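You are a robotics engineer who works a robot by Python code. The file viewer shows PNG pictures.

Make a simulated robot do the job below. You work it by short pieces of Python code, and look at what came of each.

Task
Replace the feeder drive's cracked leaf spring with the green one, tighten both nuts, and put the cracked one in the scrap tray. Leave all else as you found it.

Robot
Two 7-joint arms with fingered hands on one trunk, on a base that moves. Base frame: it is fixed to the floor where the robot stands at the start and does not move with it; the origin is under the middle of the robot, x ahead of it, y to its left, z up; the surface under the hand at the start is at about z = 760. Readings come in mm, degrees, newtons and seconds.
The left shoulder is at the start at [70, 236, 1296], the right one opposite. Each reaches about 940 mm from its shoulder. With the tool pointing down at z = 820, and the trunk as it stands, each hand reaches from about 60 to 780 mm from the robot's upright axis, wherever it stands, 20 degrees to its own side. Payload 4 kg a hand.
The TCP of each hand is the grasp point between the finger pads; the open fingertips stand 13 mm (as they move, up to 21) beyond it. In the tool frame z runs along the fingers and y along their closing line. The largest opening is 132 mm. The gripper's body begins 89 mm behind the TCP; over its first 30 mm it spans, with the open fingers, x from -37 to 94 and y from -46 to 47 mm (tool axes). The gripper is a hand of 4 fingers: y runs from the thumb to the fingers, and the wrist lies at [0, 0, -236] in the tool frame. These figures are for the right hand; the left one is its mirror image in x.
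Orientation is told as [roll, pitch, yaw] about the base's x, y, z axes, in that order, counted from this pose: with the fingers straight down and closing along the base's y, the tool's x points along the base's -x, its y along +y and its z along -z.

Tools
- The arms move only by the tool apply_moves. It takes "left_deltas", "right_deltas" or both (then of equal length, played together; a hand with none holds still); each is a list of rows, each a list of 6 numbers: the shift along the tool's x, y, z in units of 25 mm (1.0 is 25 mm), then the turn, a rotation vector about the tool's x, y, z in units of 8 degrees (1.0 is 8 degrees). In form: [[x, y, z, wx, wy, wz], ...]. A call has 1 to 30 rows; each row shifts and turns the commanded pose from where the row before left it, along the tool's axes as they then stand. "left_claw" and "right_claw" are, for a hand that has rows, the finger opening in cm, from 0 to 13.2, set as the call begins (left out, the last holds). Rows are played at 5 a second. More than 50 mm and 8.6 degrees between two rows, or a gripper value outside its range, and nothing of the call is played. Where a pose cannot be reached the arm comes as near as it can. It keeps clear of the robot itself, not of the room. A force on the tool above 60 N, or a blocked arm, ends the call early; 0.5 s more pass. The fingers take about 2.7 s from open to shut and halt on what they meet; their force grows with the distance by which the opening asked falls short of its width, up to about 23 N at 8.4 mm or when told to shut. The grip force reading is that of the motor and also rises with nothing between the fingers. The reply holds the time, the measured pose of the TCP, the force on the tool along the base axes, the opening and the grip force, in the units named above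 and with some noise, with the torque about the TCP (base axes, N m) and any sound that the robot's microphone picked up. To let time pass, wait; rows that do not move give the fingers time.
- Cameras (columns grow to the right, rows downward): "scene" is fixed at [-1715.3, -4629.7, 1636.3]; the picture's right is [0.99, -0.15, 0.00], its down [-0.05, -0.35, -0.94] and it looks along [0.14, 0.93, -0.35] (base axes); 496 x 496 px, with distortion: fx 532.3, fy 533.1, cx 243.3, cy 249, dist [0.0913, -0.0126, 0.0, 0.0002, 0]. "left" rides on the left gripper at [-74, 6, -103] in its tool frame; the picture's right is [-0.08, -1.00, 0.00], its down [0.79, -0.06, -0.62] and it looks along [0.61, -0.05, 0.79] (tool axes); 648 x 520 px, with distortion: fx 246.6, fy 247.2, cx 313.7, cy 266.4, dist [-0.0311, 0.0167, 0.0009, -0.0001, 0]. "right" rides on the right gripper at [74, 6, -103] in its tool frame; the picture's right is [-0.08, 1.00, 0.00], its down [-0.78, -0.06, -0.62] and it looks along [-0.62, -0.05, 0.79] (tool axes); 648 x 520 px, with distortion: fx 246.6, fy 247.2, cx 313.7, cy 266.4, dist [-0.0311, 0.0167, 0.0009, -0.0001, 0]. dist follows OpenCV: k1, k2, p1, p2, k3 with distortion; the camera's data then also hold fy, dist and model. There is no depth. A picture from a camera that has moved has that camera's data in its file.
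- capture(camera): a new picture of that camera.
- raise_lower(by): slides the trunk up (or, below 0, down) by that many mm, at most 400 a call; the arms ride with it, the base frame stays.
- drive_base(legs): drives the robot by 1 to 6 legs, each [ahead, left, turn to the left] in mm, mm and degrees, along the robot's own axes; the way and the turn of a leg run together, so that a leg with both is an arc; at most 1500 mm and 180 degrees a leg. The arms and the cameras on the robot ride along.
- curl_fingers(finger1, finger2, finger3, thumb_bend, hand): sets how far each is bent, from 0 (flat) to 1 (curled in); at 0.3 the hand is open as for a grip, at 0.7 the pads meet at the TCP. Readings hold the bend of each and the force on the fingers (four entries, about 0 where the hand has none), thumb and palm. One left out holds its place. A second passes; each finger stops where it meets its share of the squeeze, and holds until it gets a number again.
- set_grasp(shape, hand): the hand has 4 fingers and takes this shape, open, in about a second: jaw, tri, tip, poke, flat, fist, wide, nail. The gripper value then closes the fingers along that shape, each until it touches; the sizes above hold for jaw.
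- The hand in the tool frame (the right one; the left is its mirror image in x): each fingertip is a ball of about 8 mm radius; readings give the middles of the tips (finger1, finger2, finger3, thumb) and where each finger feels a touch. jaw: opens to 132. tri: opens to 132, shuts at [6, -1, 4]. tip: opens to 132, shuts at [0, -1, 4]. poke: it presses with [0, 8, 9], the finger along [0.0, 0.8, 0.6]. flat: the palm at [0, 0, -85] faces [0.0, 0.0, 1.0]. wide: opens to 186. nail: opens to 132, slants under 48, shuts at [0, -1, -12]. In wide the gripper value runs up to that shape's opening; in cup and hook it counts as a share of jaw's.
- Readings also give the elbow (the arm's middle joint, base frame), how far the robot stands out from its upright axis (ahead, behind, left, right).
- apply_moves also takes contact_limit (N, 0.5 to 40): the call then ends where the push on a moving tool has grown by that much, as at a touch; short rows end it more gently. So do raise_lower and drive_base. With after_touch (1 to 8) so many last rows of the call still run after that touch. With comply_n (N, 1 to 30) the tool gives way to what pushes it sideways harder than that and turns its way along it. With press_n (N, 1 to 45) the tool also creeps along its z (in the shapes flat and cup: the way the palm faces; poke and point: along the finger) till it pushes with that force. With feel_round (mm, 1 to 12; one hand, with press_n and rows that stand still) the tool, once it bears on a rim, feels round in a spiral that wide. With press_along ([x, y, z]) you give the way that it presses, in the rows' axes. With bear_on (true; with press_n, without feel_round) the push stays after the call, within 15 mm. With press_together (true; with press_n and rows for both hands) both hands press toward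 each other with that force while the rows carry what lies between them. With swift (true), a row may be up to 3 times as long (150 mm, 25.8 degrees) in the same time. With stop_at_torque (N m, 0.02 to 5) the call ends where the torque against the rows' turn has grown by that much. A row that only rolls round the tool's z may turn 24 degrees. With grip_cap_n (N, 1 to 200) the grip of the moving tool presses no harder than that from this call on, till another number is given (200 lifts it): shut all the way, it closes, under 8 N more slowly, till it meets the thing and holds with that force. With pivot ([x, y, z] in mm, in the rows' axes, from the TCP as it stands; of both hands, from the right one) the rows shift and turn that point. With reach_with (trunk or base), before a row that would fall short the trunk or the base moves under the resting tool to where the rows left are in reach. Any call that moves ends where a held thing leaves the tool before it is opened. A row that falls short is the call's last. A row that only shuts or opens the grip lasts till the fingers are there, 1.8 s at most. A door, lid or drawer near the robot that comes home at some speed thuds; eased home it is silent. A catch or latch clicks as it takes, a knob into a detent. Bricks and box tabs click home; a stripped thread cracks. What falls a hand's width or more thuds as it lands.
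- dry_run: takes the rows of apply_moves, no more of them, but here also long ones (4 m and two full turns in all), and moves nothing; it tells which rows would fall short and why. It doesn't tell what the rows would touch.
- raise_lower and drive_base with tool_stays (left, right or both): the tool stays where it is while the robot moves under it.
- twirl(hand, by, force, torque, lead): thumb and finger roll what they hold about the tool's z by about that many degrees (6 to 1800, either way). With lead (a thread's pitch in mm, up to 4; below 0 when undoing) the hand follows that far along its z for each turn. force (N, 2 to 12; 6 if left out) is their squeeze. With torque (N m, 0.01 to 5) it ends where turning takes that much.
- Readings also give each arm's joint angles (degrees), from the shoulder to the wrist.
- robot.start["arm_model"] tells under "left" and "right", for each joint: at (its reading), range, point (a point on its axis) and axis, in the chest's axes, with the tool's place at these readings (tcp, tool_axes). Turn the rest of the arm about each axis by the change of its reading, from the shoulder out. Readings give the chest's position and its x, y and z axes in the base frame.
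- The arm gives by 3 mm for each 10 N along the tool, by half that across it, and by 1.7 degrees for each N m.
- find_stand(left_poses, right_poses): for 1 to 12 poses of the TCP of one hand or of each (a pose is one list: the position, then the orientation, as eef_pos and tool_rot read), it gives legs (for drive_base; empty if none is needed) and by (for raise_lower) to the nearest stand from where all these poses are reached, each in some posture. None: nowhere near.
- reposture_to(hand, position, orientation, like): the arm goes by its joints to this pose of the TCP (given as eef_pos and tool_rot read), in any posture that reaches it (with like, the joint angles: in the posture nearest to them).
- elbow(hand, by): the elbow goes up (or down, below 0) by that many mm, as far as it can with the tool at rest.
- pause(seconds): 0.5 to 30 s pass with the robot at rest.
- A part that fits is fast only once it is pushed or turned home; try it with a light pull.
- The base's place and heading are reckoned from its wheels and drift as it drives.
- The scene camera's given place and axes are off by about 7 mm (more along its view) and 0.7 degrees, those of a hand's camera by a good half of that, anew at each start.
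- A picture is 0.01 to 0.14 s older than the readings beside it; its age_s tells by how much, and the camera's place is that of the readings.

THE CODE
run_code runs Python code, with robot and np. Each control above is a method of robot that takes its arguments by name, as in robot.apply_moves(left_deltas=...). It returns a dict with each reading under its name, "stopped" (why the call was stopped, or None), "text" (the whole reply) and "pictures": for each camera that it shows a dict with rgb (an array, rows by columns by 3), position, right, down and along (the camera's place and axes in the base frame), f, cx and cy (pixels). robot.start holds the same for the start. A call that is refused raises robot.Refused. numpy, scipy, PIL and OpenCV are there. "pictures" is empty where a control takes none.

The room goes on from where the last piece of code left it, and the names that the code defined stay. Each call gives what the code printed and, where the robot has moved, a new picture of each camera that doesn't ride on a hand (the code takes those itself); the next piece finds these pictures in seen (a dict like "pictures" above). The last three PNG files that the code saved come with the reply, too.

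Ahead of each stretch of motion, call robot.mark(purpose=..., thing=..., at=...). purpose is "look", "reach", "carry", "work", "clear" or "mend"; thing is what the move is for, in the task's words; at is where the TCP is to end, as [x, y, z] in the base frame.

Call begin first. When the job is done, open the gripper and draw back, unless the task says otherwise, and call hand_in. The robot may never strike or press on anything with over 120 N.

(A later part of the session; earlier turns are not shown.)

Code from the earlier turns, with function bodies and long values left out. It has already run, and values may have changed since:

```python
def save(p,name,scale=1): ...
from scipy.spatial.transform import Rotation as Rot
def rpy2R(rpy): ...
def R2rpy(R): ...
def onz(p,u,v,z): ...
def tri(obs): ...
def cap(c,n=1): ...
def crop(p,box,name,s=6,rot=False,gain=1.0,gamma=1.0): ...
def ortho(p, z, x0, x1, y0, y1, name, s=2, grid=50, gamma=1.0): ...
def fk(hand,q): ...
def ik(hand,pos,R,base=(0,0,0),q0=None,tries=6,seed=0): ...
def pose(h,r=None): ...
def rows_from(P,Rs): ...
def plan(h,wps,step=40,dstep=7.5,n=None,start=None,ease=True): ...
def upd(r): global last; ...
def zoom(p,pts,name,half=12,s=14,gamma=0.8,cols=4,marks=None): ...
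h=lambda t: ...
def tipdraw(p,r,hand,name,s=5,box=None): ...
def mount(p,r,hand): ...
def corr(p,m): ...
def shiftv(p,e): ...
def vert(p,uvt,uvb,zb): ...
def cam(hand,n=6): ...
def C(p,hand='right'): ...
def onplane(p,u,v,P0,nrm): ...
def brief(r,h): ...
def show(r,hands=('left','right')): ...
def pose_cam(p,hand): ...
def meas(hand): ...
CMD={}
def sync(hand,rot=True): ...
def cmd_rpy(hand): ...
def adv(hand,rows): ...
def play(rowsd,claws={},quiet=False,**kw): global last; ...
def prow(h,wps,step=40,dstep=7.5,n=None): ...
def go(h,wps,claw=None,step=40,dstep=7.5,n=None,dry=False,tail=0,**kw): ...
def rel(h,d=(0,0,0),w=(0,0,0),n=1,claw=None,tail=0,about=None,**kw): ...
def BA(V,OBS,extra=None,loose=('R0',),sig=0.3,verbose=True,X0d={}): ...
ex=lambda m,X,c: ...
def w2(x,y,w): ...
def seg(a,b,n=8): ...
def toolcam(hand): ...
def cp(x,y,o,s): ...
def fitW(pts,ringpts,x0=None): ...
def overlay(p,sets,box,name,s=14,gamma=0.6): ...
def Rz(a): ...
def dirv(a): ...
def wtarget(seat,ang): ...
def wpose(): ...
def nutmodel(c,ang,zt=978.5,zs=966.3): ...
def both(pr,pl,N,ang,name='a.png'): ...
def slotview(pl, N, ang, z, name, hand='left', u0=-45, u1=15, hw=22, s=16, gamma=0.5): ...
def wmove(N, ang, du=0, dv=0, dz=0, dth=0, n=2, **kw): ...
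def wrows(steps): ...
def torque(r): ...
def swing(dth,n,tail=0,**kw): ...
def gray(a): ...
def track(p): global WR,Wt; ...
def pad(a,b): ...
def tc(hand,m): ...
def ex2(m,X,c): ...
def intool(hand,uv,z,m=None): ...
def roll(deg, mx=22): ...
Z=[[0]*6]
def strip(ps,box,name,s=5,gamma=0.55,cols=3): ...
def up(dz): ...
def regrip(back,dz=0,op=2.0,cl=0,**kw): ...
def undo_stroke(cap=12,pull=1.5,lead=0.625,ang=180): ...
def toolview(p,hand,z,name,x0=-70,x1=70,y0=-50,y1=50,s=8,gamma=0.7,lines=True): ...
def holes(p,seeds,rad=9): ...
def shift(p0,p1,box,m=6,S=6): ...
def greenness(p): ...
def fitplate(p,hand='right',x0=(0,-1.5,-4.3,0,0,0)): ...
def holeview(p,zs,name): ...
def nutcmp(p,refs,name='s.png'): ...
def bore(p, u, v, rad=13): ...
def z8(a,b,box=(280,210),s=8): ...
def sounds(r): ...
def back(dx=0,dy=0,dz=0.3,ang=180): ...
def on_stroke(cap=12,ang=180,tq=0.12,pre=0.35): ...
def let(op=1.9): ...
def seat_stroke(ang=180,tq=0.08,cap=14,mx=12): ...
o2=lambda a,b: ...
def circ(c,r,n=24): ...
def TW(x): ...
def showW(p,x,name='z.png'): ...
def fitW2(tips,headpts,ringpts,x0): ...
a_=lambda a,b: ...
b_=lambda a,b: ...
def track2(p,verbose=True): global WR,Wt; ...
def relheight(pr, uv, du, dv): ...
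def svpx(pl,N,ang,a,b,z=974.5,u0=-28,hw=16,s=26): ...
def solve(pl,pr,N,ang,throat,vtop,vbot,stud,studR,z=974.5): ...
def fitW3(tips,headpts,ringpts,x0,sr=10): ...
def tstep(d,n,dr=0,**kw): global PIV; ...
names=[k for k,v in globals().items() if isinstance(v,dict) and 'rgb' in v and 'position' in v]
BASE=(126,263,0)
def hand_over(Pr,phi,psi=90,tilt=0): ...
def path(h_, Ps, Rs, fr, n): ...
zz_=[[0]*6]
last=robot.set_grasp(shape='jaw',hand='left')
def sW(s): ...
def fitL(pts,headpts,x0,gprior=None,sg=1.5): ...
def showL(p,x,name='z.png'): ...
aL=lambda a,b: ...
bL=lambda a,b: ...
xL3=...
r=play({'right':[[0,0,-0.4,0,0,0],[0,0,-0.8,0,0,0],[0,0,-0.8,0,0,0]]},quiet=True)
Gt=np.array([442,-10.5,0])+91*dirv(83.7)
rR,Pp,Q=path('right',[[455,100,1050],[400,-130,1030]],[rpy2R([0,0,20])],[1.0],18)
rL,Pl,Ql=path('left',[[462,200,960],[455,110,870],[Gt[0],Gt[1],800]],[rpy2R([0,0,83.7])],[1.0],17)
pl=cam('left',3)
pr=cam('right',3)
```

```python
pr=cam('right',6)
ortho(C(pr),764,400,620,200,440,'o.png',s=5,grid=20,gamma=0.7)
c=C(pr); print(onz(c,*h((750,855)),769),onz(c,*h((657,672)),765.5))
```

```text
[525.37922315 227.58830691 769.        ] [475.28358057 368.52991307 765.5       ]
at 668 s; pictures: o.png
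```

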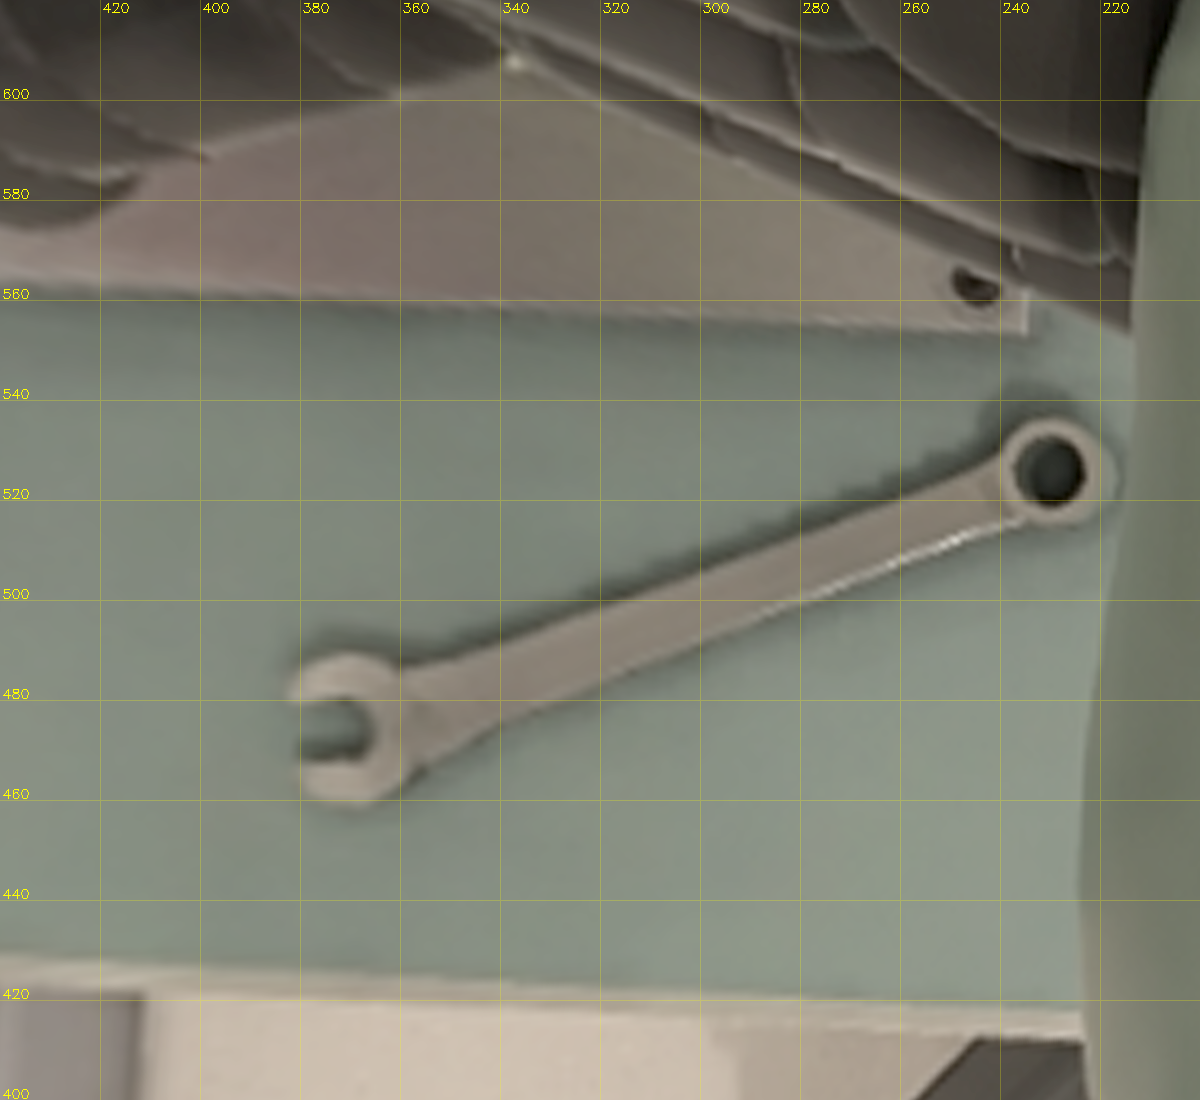

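```python
print([k for k in names if k.startswith('pR')])
for i in range(7,14):
    d=globals()['rR%d'%i]; print(i,d['time_s'],d['right_eef_pos'],d['right_tool_rot'],d['right_finger_gap'],d['right_grip_force'],d['right_finger forces'],d.get('right_touch'))
ps=[globals()['pR%d'%i] for i in range(8,14) if 'pR%d'%i in globals()]
strip(ps,(230,90,400,370),'s.png',s=2.5 if False else 2,cols=3,gamma=0.8)
```

```text
['pR0', 'pR1', 'pR2', 'pR3', 'pR4', 'pR5', 'pR6', 'pR7', 'pR8', 'pR9', 'pR10', 'pR11', 'pR12', 'pR13', 'pR14', 'pR15', 'pR16', 'pR17', 'pR18', 'pR19', 'pR20', 'pR21', 'pR22', 'pR23', 'pR24', 'pR25', 'pR26', 'pR27', 'pR28', 'pR29', 'pR30', 'pR31', 'pR32', 'pR33', 'pR34']
7 18.4 [449.6, 41.5, 764.0] [-0.2, -0.1, 83.8] 25.0 0.0 [0.0, 0.0, 0.0, 0.0, 0.1, 0.0] None
8 21.1 [449.3, 40.6, 755.5] [0.2, 0.0, 83.9] 24.2 0.0 [0.0, 1.9, 0.0, 0.0, 3.6, 0.0] [None, [0.3, 16.6, -3.5], None, [0.2, -21.0, -2.9]]
9 22.8 [449.0, 40.6, 755.4] [0.4, 0.0, 83.9] 8.1 5.0 [0.0, 3.4, 0.1, 0.0, 3.8, 0.0] [None, [-0.5, 4.6, -7.8], None, [0.5, -8.1, -8.3]]
10 23.8 [448.8, 40.6, 755.4] [0.4, 0.0, 83.9] 8.2 5.1 [0.0, 3.7, 0.0, 0.0, 4.6, 0.0] [None, [-0.4, 5.2, -8.0], None, [-0.1, -7.5, -8.5]]
11 25.1 [446.4, 40.7, 764.8] [0.4, 0.0, 83.9] 5.2 11.9 [0.0, 9.2, 0.1, 0.1, 12.2, 0.1] [None, [-0.2, 4.1, -5.5], None, [-0.4, -9.0, -3.9]]
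12 26.3 [448.2, 39.7, 779.9] [0.4, 0.0, 83.9] 4.5 12.0 [0.0, 10.7, 0.0, 0.0, 13.8, 0.0] [None, [-1.3, 4.2, -6.0], None, [-1.4, -9.0, -3.9]]
13 29.6 [522.8, 80.4, 770.4] [0.1, -0.4, 86.1] 3.8 15.1 [0.0, 13.1, 0.1, 0.0, 13.9, 0.0] [None, [-1.4, 4.4, -3.5], None, [-2.7, -8.3, -3.6]]
at 668 s; pictures: s.png
```

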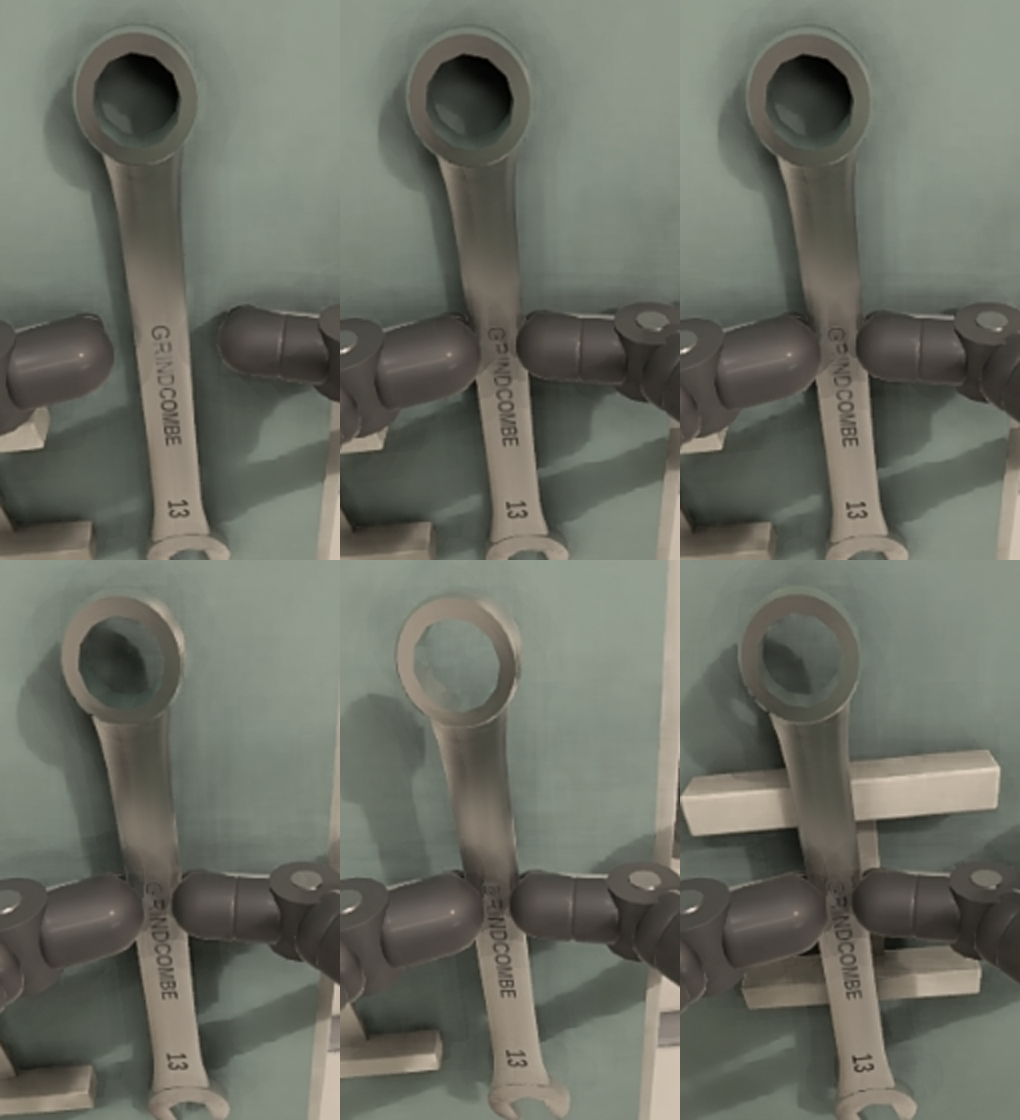

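```python
sync('left'); sync('right')
def tiltR(yaw,lean): return Rot.from_rotvec(lean*dirv(yaw),degrees=True).as_matrix()@rpy2R([0,0,yaw])
qL=last['left_joint angles']; qR=last['right_joint angles']
Gp=np.array([525.4,227.6,756])+100*dirv(109.6); print(Gp,ik('left',Gp,rpy2R([0,0,109.6]),base=BASE,q0=qL,tries=2))
for yaw in (70,45,20):
  for lean in (-60,-75,-90):
    RLh=tiltR(yaw,lean); PLh=np.array([490,230,910.]); RRh=tiltR(yaw,lean+90); PRh=PLh+RLh@np.array([54,-5,-6.])
    print(yaw,lean,(RLh@[0,-1,0]).round(2),ik('left',PLh,RLh,base=BASE,q0=qL,tries=2),ik('right',PRh,RRh,base=BASE,q0=[100,20,-110,100,-60,0,50],tries=2))
for lean in (-30,-40):
    print(lean,(tiltR(83.7,lean)[:,2]).round(2),ik('right',np.array([455,37,780.]),tiltR(83.7,lean),base=BASE,q0=[100,20,-110,100,-60,0,50],tries=2))
```

```text
[491.85484302 321.80574528 756.        ] (np.float64(0.0), array([  73.,   18., -115.,  105.,  -65.,  -23.,   15.]))
70 -60 [ 0.47 -0.17  0.87] (np.float64(0.0), array([  69.,   12., -125.,  131.,  -34., -103.,  -34.])) (np.float64(0.0), array([  95.,   30., -115.,  111.,  -62.,   26.,   11.]))
70 -75 [ 0.24 -0.09  0.97] (np.float64(0.0), array([-42.,   4., -41., 124.,  19.,  -6., 158.])) (np.float64(0.0), array([  98.,   28., -115.,  122.,  -62.,    9.,   22.]))
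70 -90 [ 0. -0.  1.] (np.float64(0.0), array([-45.,  -2., -29., 114.,   0.,  17., 158.])) (np.float64(0.0), array([ 103.,   20., -119.,  131.,  -64.,   -6.,   37.]))
45 -60 [ 0.35 -0.35  0.87] (np.float64(0.0), array([  40.,   43., -111.,  134.,   45.,  -45., -154.])) (np.float64(0.0), array([  86.,   41., -106.,  122.,  -59.,   13.,   34.]))
45 -75 [ 0.18 -0.18  0.97] (np.float64(0.0), array([  31.,   43., -111.,  126.,   53.,  -21., -159.])) (np.float64(0.0), array([  94.,   32., -111.,  129.,  -61.,    1.,   49.]))
45 -90 [ 0. -0.  1.] (np.float64(0.0), array([  23.,   41., -107.,  115.,   56.,    1., -157.])) (np.float64(0.0), array([ 103.,   16., -118.,  132.,  -63.,   -6.,   67.]))
20 -60 [ 0.17 -0.47  0.87] (np.float64(0.0), array([  51.,   53., -103.,  130.,   -0.,  -21., -131.])) (np.float64(0.0), array([ 76.,  48., -97., 132., -57.,  -3.,  58.]))
20 -75 [ 0.09 -0.24  0.97] (np.float64(0.0), array([  52.,   52., -116.,  122.,   23.,   -3., -139.])) (np.float64(0.0), array([  91.,   32., -109.,  134.,  -61.,   -9.,   78.]))
20 -90 [-0.  0.  1.] (np.float64(0.0), array([  40.,   49., -111.,  112.,   33.,   16., -141.])) (np.float64(0.0), array([ 103.,   11., -118.,  132.,  -63.,   -6.,   96.]))
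-30 [ 0.5  -0.05 -0.87] (np.float64(0.1), array([  64.,   54., -141.,  132.,   26.,  -73.,  -82.]))
-40 [ 0.64 -0.07 -0.77] (np.float64(0.0), array([  66.,   33., -136.,  128.,  -69.,  -90.,   21.]))
at 670 s; pictures: none, as the robot has not moved
```

```python
robot.mark(purpose='mend',thing='wrench (fallen on the bench)',at=[492,322,756])
RLh=tiltR(20,-75); PLh=np.array([490,230,910.]); RRh=tiltR(20,15); PRh=PLh+RLh@np.array([54,-5,-6.])
Pwait=PRh-120*RRh[:,2]+[0,-25,0]; print(PRh,Pwait)
rR,_,_=path('right',[Pwait],[RRh],[1.0],17)
rL,_,_=path('left',[[478,315,920],[Gp[0],Gp[1],780]],[rpy2R([0,0,109.6])],[1.0],17)
print(np.linalg.norm(np.array(rR)[:,3:],axis=1).max(),np.linalg.norm(np.array(rL)[:,3:],axis=1).max())
t_=robot.dry_run(right_deltas=rR,left_deltas=rL)['text']; print(t_)
if t_.startswith('every row'):
    last=robot.set_grasp(shape='nail',hand='left')
    r=play({'right':rR+Z,'left':rL+Z},{'left':2.5}); brief(r,'left'); brief(r,'right')
    pl=cam('left',3); P_,R_=meas('left'); print(P_,R2rpy(R_)); toolview(pl,'left',P_[2]-765.3,'t.png',x0=-75,x1=120,y0=-40,y1=40,s=6); save(pl,'l.png',2)
```

```text
[437.71700857 215.76090075 916.3825434 ] [ 448.3395678   161.57565914 1032.29364256]
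0.9608186686203607 0.6955122481311486
every row is in reach
left fingertips at the last pose, as now bent (base frame): [[484.0, 344.0, 776.0], [483.0, 319.0, 772.0], [499.0, 300.0, 776.0], [494.0, 323.0, 778.0]]
right fingertips at the last pose, as now bent (base frame): [[417.0, 179.0, 1034.0], [439.0, 187.0, 1034.0], [461.0, 195.0, 1034.0], [457.0, 138.0, 1021.0]]
t 675.6 stopped: None
  right [448.3, 160.5, 1032.2] [15.0, 0.0, 19.9] F [-0.3, 0.8, 0.0] M [-0.02, 0.01, -0.01] gap 35.4 grip 0.0
  left [490.9, 322.2, 780.8] [-0.2, -0.1, 109.4] F [0.0, 0.6, -0.2] M [0.02, -0.02, -0.02] gap 25.1 grip 0.2
  cmd right [ 448.3  161.6 1032.3] [15.  0. 20.]
  cmd left [491.9 321.8 780. ] [ -0.   -0.  109.6]
    bend [0.02, 0.68, 0.02, 0.51]
    finger forces [0.1, 0.0, 0.0, 0.1, 0.0, 0.0]
    fingertips [[-22.7, 101.2, -10.1], [-0.4, 19.9, -10.8], [23.0, 101.0, -9.0], [0.0, -22.1, -12.7]]
    joint angles [82.2, 14.2, -122.7, 108.9, -59.0, -18.2, 20.9]
    bend [0.59, 0.59, 0.59, 0.59]
    finger forces [0.0, 0.0, 0.1, 0.0, 0.0, 0.0]
    fingertips [[22.9, 26.1, 4.8], [0.4, 26.5, 5.6], [-23.7, 25.8, 4.6], [0.2, -28.2, 3.4]]
    joint angles [100.1, 46.0, -93.0, 142.7, -72.2, 10.5, 79.4]
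[490.74024318 322.21036331 780.60282798] [-1.62200456e-01 -1.33058484e-02  1.09327519e+02]
at 676 s; pictures: scene, t.png, l.png
```

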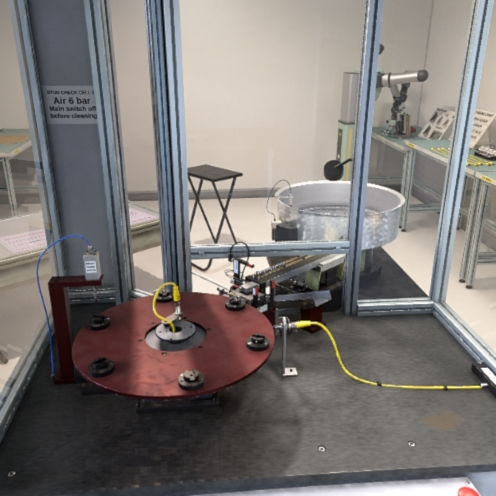

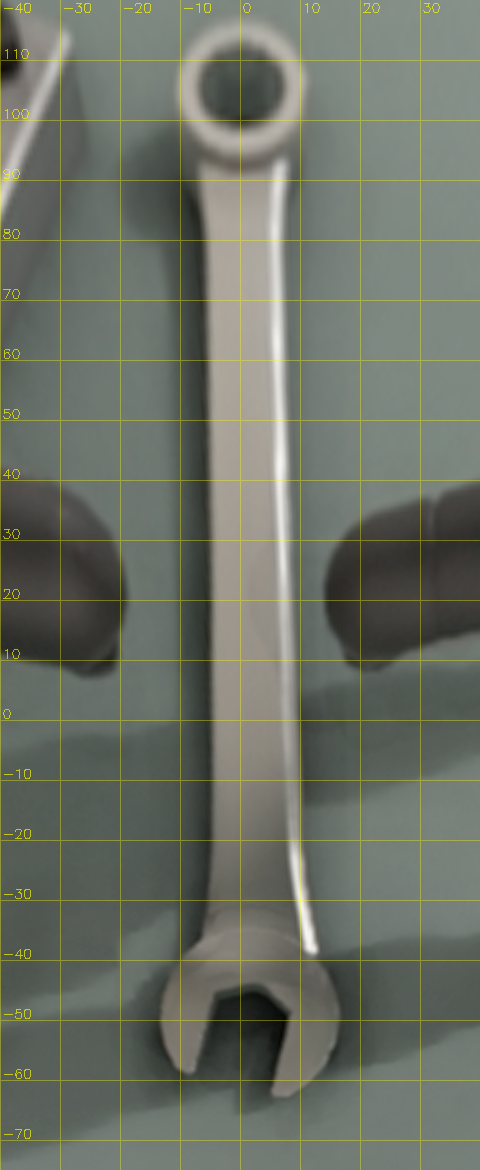

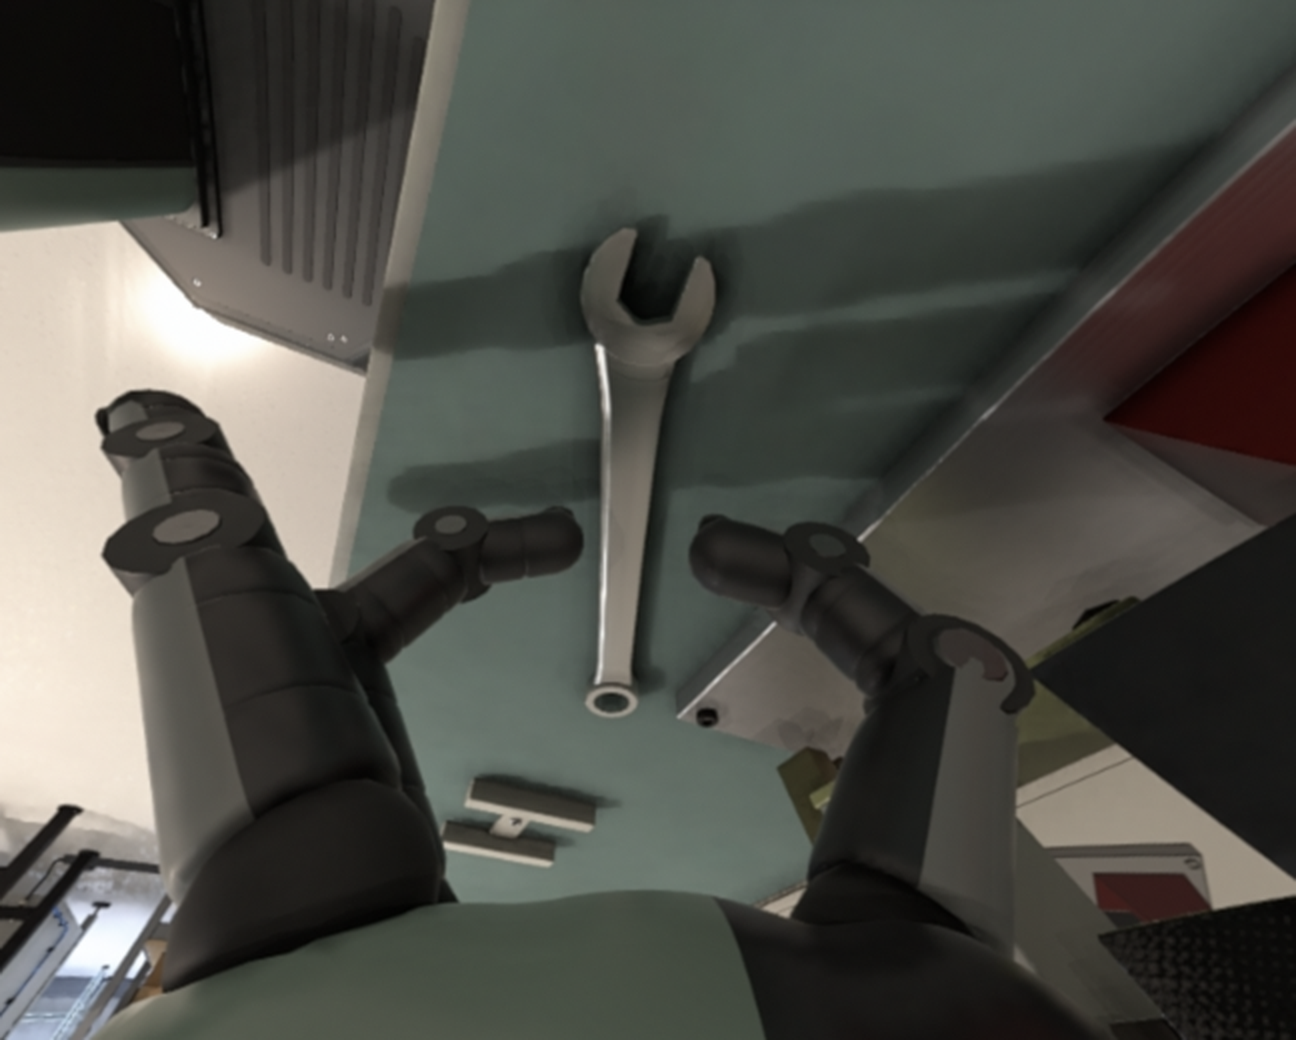

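```python
Pc,Rc=CMD['left']; d=Rc@np.array([3,2.8,0])
r=go('left',[(Pc+d+[0,0,-12],[0,0,110]),(Pc+d+[0,0,758-P_[2]],[0,0,110])],step=9,quiet=True); print(r['left_eef_pos'],r['left_contact_force'],r['stopped'])
r=play({'left':Z*5},press_n=3,quiet=True); print(r['left_eef_pos'],r['left_mean force'],r.get('left_touch'))
r=play({'left':Z*5},{'left':0},press_n=3,grip_cap_n=5,quiet=True); print(r['left_eef_pos'],r['left_finger_gap'],r['left_finger forces'],r.get('left_touch'))
p1=cam('left',2)
r=play({'left':Z+up(2)+up(4)+up(5)+Z*2},{'left':0},grip_cap_n=11); brief(r,'left')
p2=cam('left',2); strip([p1,p2],(240,80,400,400),'s.png',s=3,cols=2,gamma=0.6)
```

```text
[491.4, 318.7, 758.4] [0.0, 0.2, -0.8] None
[489.3, 318.3, 756.9] [0.09, 0.27, 2.17] [None, [1.1, 17.7, -3.5], None, [0.0, -22.2, -3.6]]
[489.4, 318.0, 756.6] 10.2 [0.0, 3.3, 1.1, 0.0, 3.7, 0.1] [None, [-0.1, 4.3, -7.9], [25.3, 92.8, -3.3], [-0.4, -10.2, -6.0]]
t 681.0 stopped: None
  left [489.6, 319.5, 767.2] [0.0, -0.2, 109.9] F [-0.5, -0.7, -0.9] M [0.02, 0.02, -0.03] gap 8.0 grip 5.4
  > left_mean force: [-0.02, 0.51, -0.76]
  > right_mean force: [-0.17, 0.04, 0.32]
  cmd left [489.5 318.5 767.9] [  0.   0. 110.]
    bend [0.14, 0.73, 0.08, 0.89]
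    finger forces [0.0, 3.5, 0.0, 0.0, 4.2, 0.1]
    fingertips [[-23.3, 91.3, -3.5], [0.4, 11.0, -11.1], [22.7, 96.1, -5.7], [-0.4, -14.8, -12.7]]
    touch [None, [-0.4, 5.5, -5.7], None, [1.5, -9.4, -5.0]]
    joint angles [80.3, 13.3, -122.9, 106.5, -58.4, -18.8, 20.3]
at 681 s; pictures: scene, s.png
```

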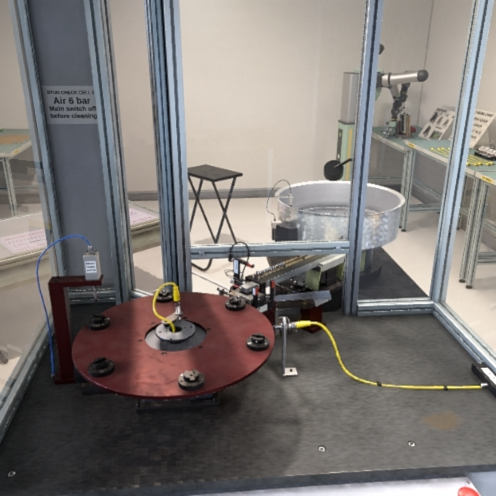

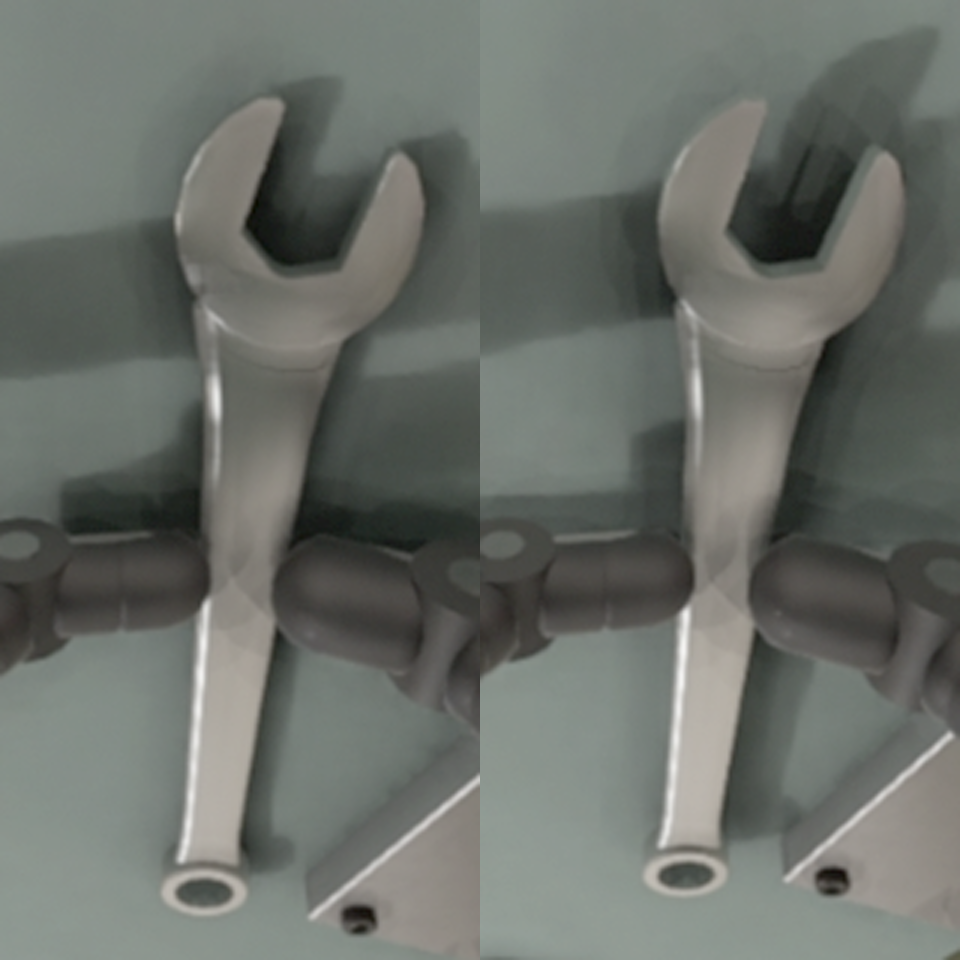

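```python
r=play({'left':Z*5},{'left':0},grip_cap_n=12); brief(r,'left')
p3=cam('left',2); strip([p2,p3],(240,80,400,400),'s.png',s=3,cols=2,gamma=0.6)
```

```text
t 682.6 stopped: None
  left [490.9, 318.1, 767.3] [0.1, -0.1, 109.8] F [-1.1, 0.4, 0.9] M [-0.1, 0.09, -0.03] gap 5.8 grip 5.0
  > left_mean force: [0.09, -0.15, -0.42]
  > right_mean force: [-0.09, 0.18, 0.01]
  cmd left [489.5 318.5 767.9] [  0.   0. 110.]
    bend [0.24, 0.74, 0.19, 0.57]
    finger forces [0.0, 9.9, 1.5, 0.1, 13.0, 0.0]
    fingertips [[-22.3, 79.6, 2.4], [-0.2, 10.2, -11.0], [22.2, 85.9, -0.2], [-0.4, -15.3, -12.2]]
    touch [None, [0.1, 3.8, -5.7], [22.9, 85.9, 7.5], [0.5, -8.9, -4.6]]
    joint angles [80.3, 13.4, -122.9, 106.6, -58.4, -18.7, 20.2]
at 683 s; pictures: scene, s.png
```

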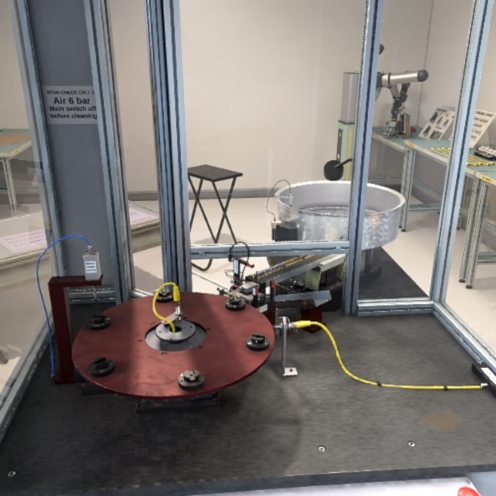

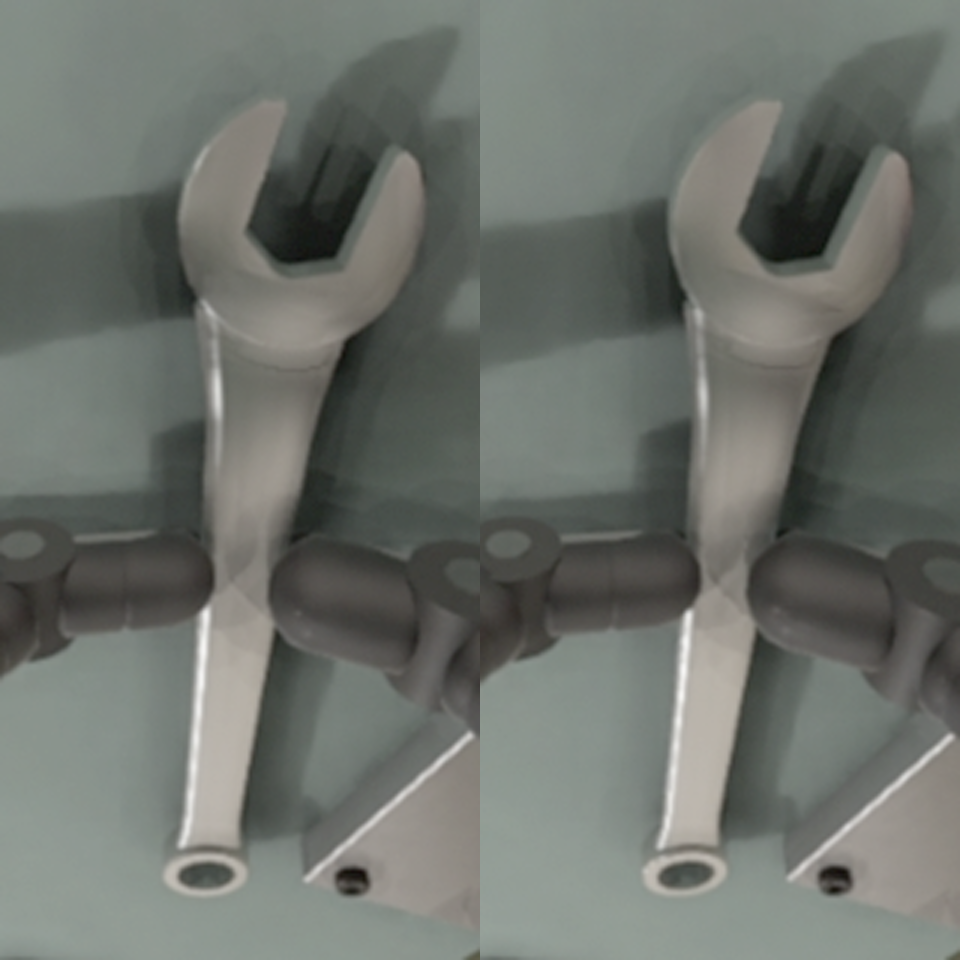

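```python
r=play({'left':up(6)+up(10)+up(6)+Z*2},quiet=True); print(r['stopped'],r['left_finger forces'],r.get('left_touch'),r['left_mean force'])
p4=cam('left',2); strip([p3,p4],(240,80,400,400),'s.png',s=3,cols=2,gamma=0.6)
RLh=tiltR(20,-75); PLh=np.array([520,125,895.]); PRh=PLh+RLh@np.array([54,-3,-4.]); print(PRh)
rL,Pl,Ql=path('left',[[492,280,830],[503,200,875],PLh],[RLh],[1.0],20)
rR,_,_=path('right',[PRh-65*RRh[:,2]],[RRh],[1.0],8)
print(np.linalg.norm(np.array(rL)[:,3:],axis=1).max())
for nm,pt in (('ring',[108,0,0]),('head',[-68,0,-6]),('idle',[23,95,12]),('cam',[-100,0,-100]),('thumb',[0,-65,-50])):
    print(nm,np.round([p_+q_@np.array(pt) for p_,q_ in zip(Pl,Ql)][::4]).tolist())
print(robot.dry_run(right_deltas=zz_*12+rR,left_deltas=rL)['text'])
```

```text
None [0.0, 5.5, 0.1, 0.0, 10.2, 0.0] [None, [0.5, 4.8, -5.8], None, [0.9, -9.5, -4.0]] [-0.02, -0.24, -1.08]
[468.2006981  109.4319747  898.93305366]
0.7352107773684922
ring [[526.0, 217.0, 790.0], [500.0, 184.0, 839.0], [469.0, 151.0, 878.0], [441.0, 124.0, 900.0], [423.0, 104.0, 904.0], [419.0, 88.0, 895.0]]
head [[466.0, 382.0, 796.0], [484.0, 358.0, 816.0], [509.0, 318.0, 837.0], [537.0, 266.0, 857.0], [562.0, 208.0, 878.0], [582.0, 154.0, 897.0]]
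idle [[408.0, 264.0, 778.0], [404.0, 255.0, 794.0], [411.0, 236.0, 801.0], [431.0, 208.0, 803.0], [461.0, 171.0, 801.0], [494.0, 129.0, 800.0]]
cam [[455.0, 412.0, 890.0], [460.0, 402.0, 902.0], [479.0, 380.0, 908.0], [509.0, 345.0, 912.0], [546.0, 299.0, 915.0], [581.0, 250.0, 921.0]]
thumb [[551.0, 341.0, 840.0], [543.0, 305.0, 883.0], [532.0, 263.0, 922.0], [521.0, 222.0, 950.0], [512.0, 185.0, 966.0], [509.0, 155.0, 971.0]]
every row is in reach
left fingertips at the last pose, as now bent (base frame): [[533.0, 159.0, 806.0], [516.0, 137.0, 887.0], [489.0, 143.0, 805.0], [518.0, 132.0, 911.0]]
right fingertips at the last pose, as now bent (base frame): [[443.0, 111.0, 963.0], [464.0, 119.0, 963.0], [486.0, 127.0, 963.0], [482.0, 70.0, 950.0]]
at 684 s; pictures: scene, s.png
```

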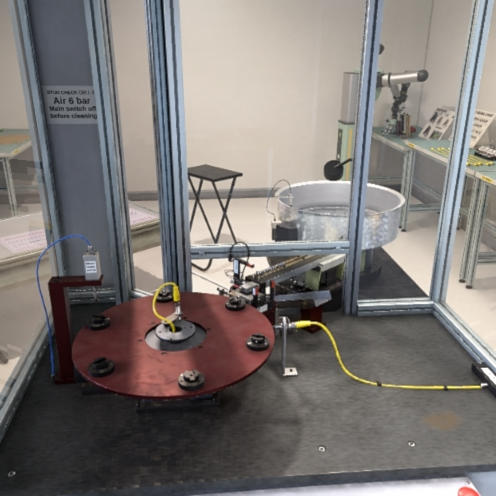

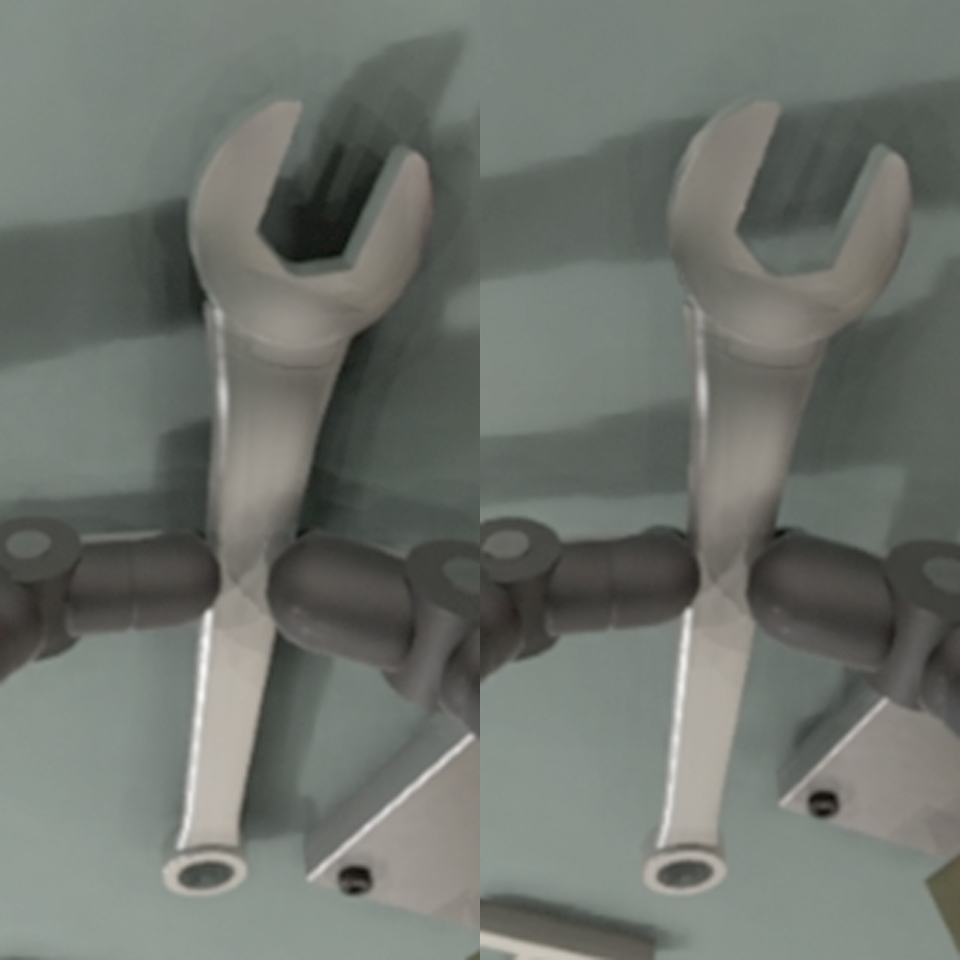

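```python
robot.mark(purpose='mend',thing='wrench (turn it over, as it was found)',at=[520,125,895])
r=play({'right':rR+zz_*13,'left':rL+zz_},{'right':3.4}); brief(r,'left')
pl=cam('left',2); pr=cam('right',3); save(pl,'l.png',2); save(pr,'r.png',2)
```

```text
t 688.1 stopped: None
  right [473.6, 94.3, 962.6] [15.0, 0.0, 19.8] F [0.1, 0.1, 0.4] M [0.0, -0.01, 0.0] gap 33.7 grip 0.0
  left [521.4, 123.9, 893.4] [-74.8, -0.1, 19.9] F [0.3, 0.6, -1.4] M [-0.02, -0.05, -0.02] gap 6.2 grip 5.2
  cmd right [474.   93.6 961.7] [15.  0. 20.]
  cmd left [520. 125. 895.] [-75.   0.  20.]
    bend [0.12, 0.74, 0.11, 0.89]
    finger forces [0.0, 5.7, 0.0, 0.1, 5.6, 0.0]
    fingertips [[-22.8, 92.5, -3.6], [-0.2, 10.2, -11.0], [22.7, 92.1, -2.9], [0.6, -14.1, -12.5]]
    touch [None, [1.3, 5.3, -4.8], None, [-0.9, -8.5, -4.4]]
    joint angles [61.3, 28.5, -125.8, 110.7, 32.6, -13.4, -128.5]
at 688 s; pictures: scene, l.png, r.png
```

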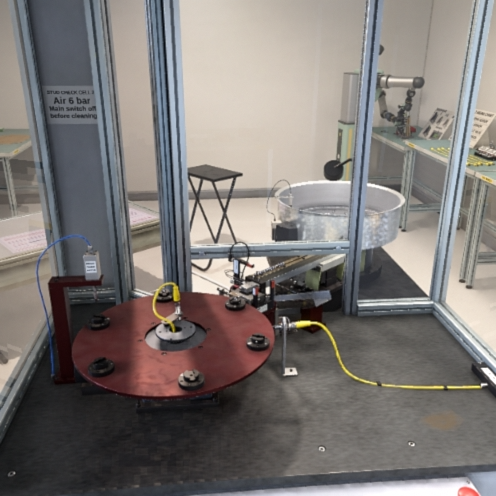

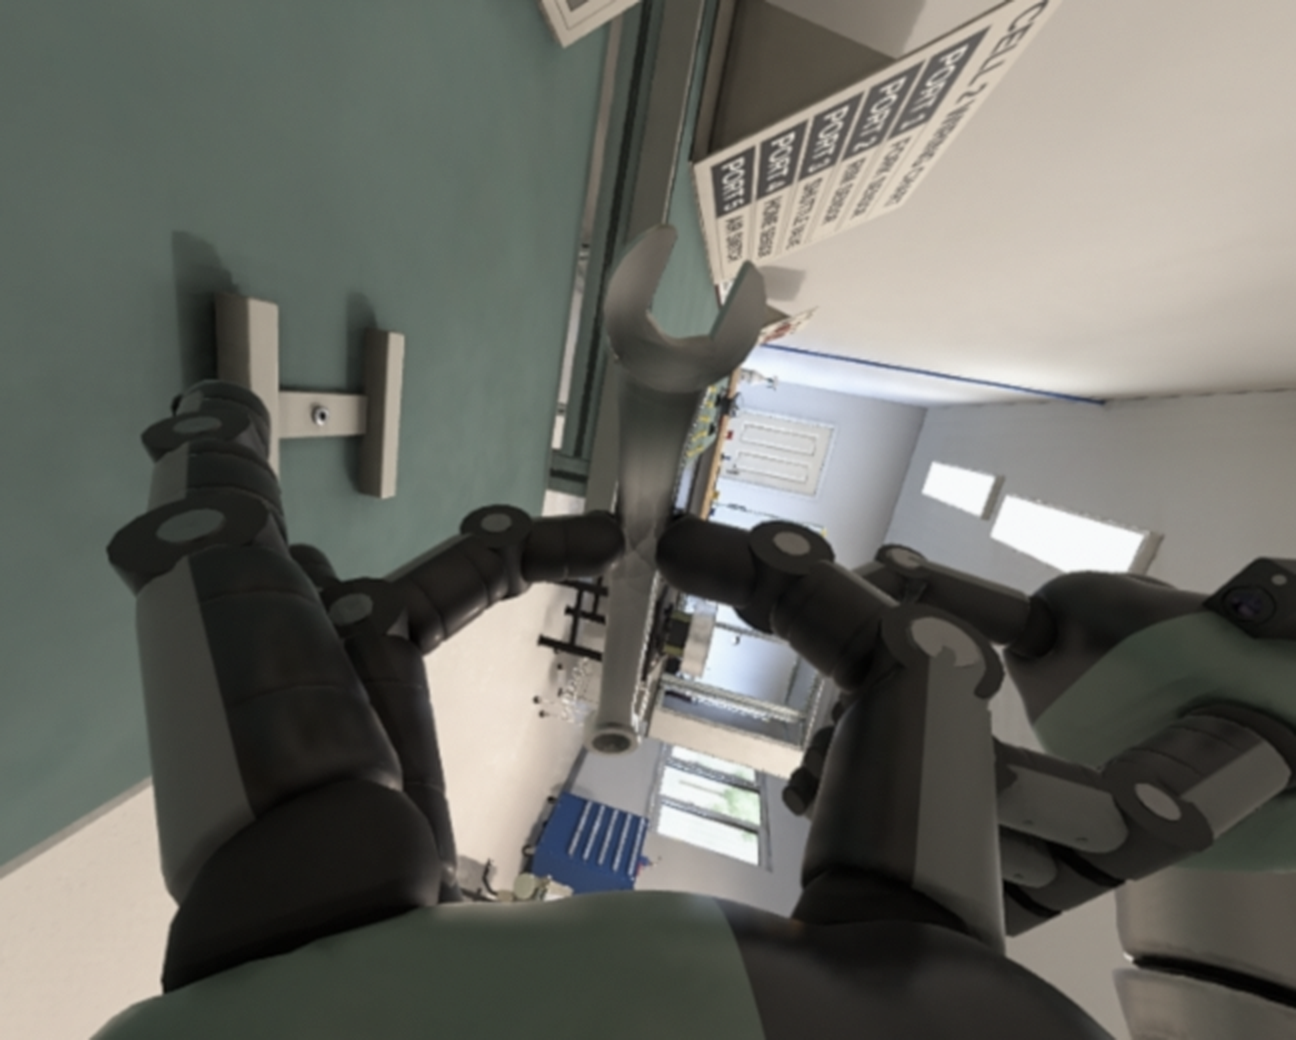

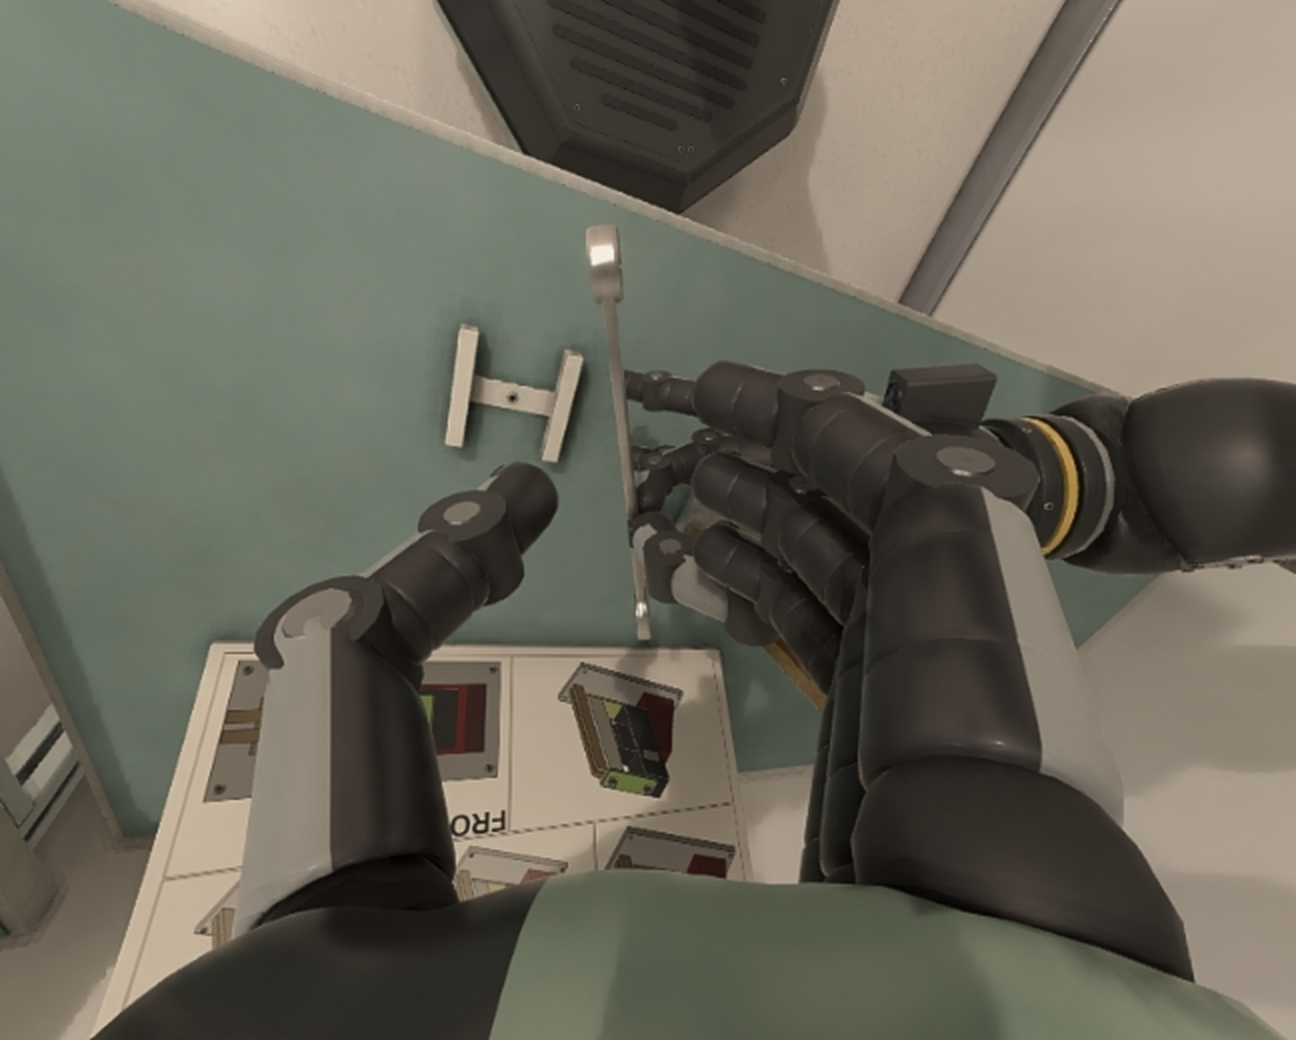

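```python
print(CMD)
print(last['text'])
pr=cam('right',3); pl=cam('left',3)
save(pr,'pr.png',2); save(pl,'pl.png',2)
```

```text
{'right': (array([473.95458435,  93.62330216, 961.71823237]), array([[-9.39692621e-01, -3.30366090e-01, -8.85213269e-02],
       [-3.42020143e-01,  9.07673371e-01,  2.43210347e-01],
       [-2.98690661e-17,  2.58819045e-01, -9.65925826e-01]])), 'left': (array([520., 125., 895.]), array([[-9.39692621e-01, -8.85213269e-02,  3.30366090e-01],
       [-3.42020143e-01,  2.43210347e-01, -9.07673371e-01],
       [ 7.10541418e-17, -9.65925826e-01, -2.58819045e-01]]))}
time_s: 688.1
left_eef_pos: [521.4, 123.9, 893.4]
left_tool_rot: [-74.8, -0.1, 19.9]
left_contact_force: [0.3, 0.6, -1.4]
left_moment: [-0.02, -0.05, -0.02]
left_finger_gap: 6.2
left_grip_force: 5.2
left_shape: nail
left_bend: [0.12, 0.74, 0.11, 0.89]
left_finger forces: [0.0, 5.7, 0.0, 0.1, 5.6, 0.0]
left_fingertips: [[-22.8, 92.5, -3.6], [-0.2, 10.2, -11.0], [22.7, 92.1, -2.9], [0.6, -14.1, -12.5]]
left_touch: [-, [1.3, 5.3, -4.8], -, [-0.9, -8.5, -4.4]]
left_joint angles: [61.3, 28.5, -125.8, 110.7, 32.6, -13.4, -128.5]
left_elbow: [463.7, 644.9, 1126.5]
right_eef_pos: [473.6, 94.3, 962.6]
right_tool_rot: [15.0, 0.0, 19.8]
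right_contact_force: [0.1, 0.1, 0.4]
right_moment: [0.0, -0.01, 0.0]
right_finger_gap: 33.7
right_grip_force: 0.0
right_shape: jaw
right_bend: [0.6, 0.6, 0.6, 0.6]
right_finger forces: [0.0, 0.0, 0.0, 0.0, 0.1, 0.1]
right_fingertips: [[22.2, 24.8, 5.1], [0.3, 24.3, 5.2], [-23.0, 25.4, 5.2], [-0.5, -27.1, 4.3]]
right_joint angles: [92.1, 57.9, -99.1, 136.6, -71.3, 3.1, 58.6]
right_elbow: [411.6, -249.6, 1299.6]
left joints allow a turn about the tool's z of: [50.0, -350.0]
right joints allow a turn about the tool's z of: [110.0, -230.0]
trunk travel left (down, up): [-775.0, 165.0]
robot x, y, heading: [125.3, 264.4, 0.2]
stands out: [448.0, 288.0, 456.0, 585.0]
chest position: [130.2, 262.0, 1294.7]
chest axes: [[1.0, 0.005, -0.0032], [-0.005, 1.0, 0.0009], [0.0032, -0.0009, 1.0]]
at 688 s; pictures: pr.png, pl.png
```

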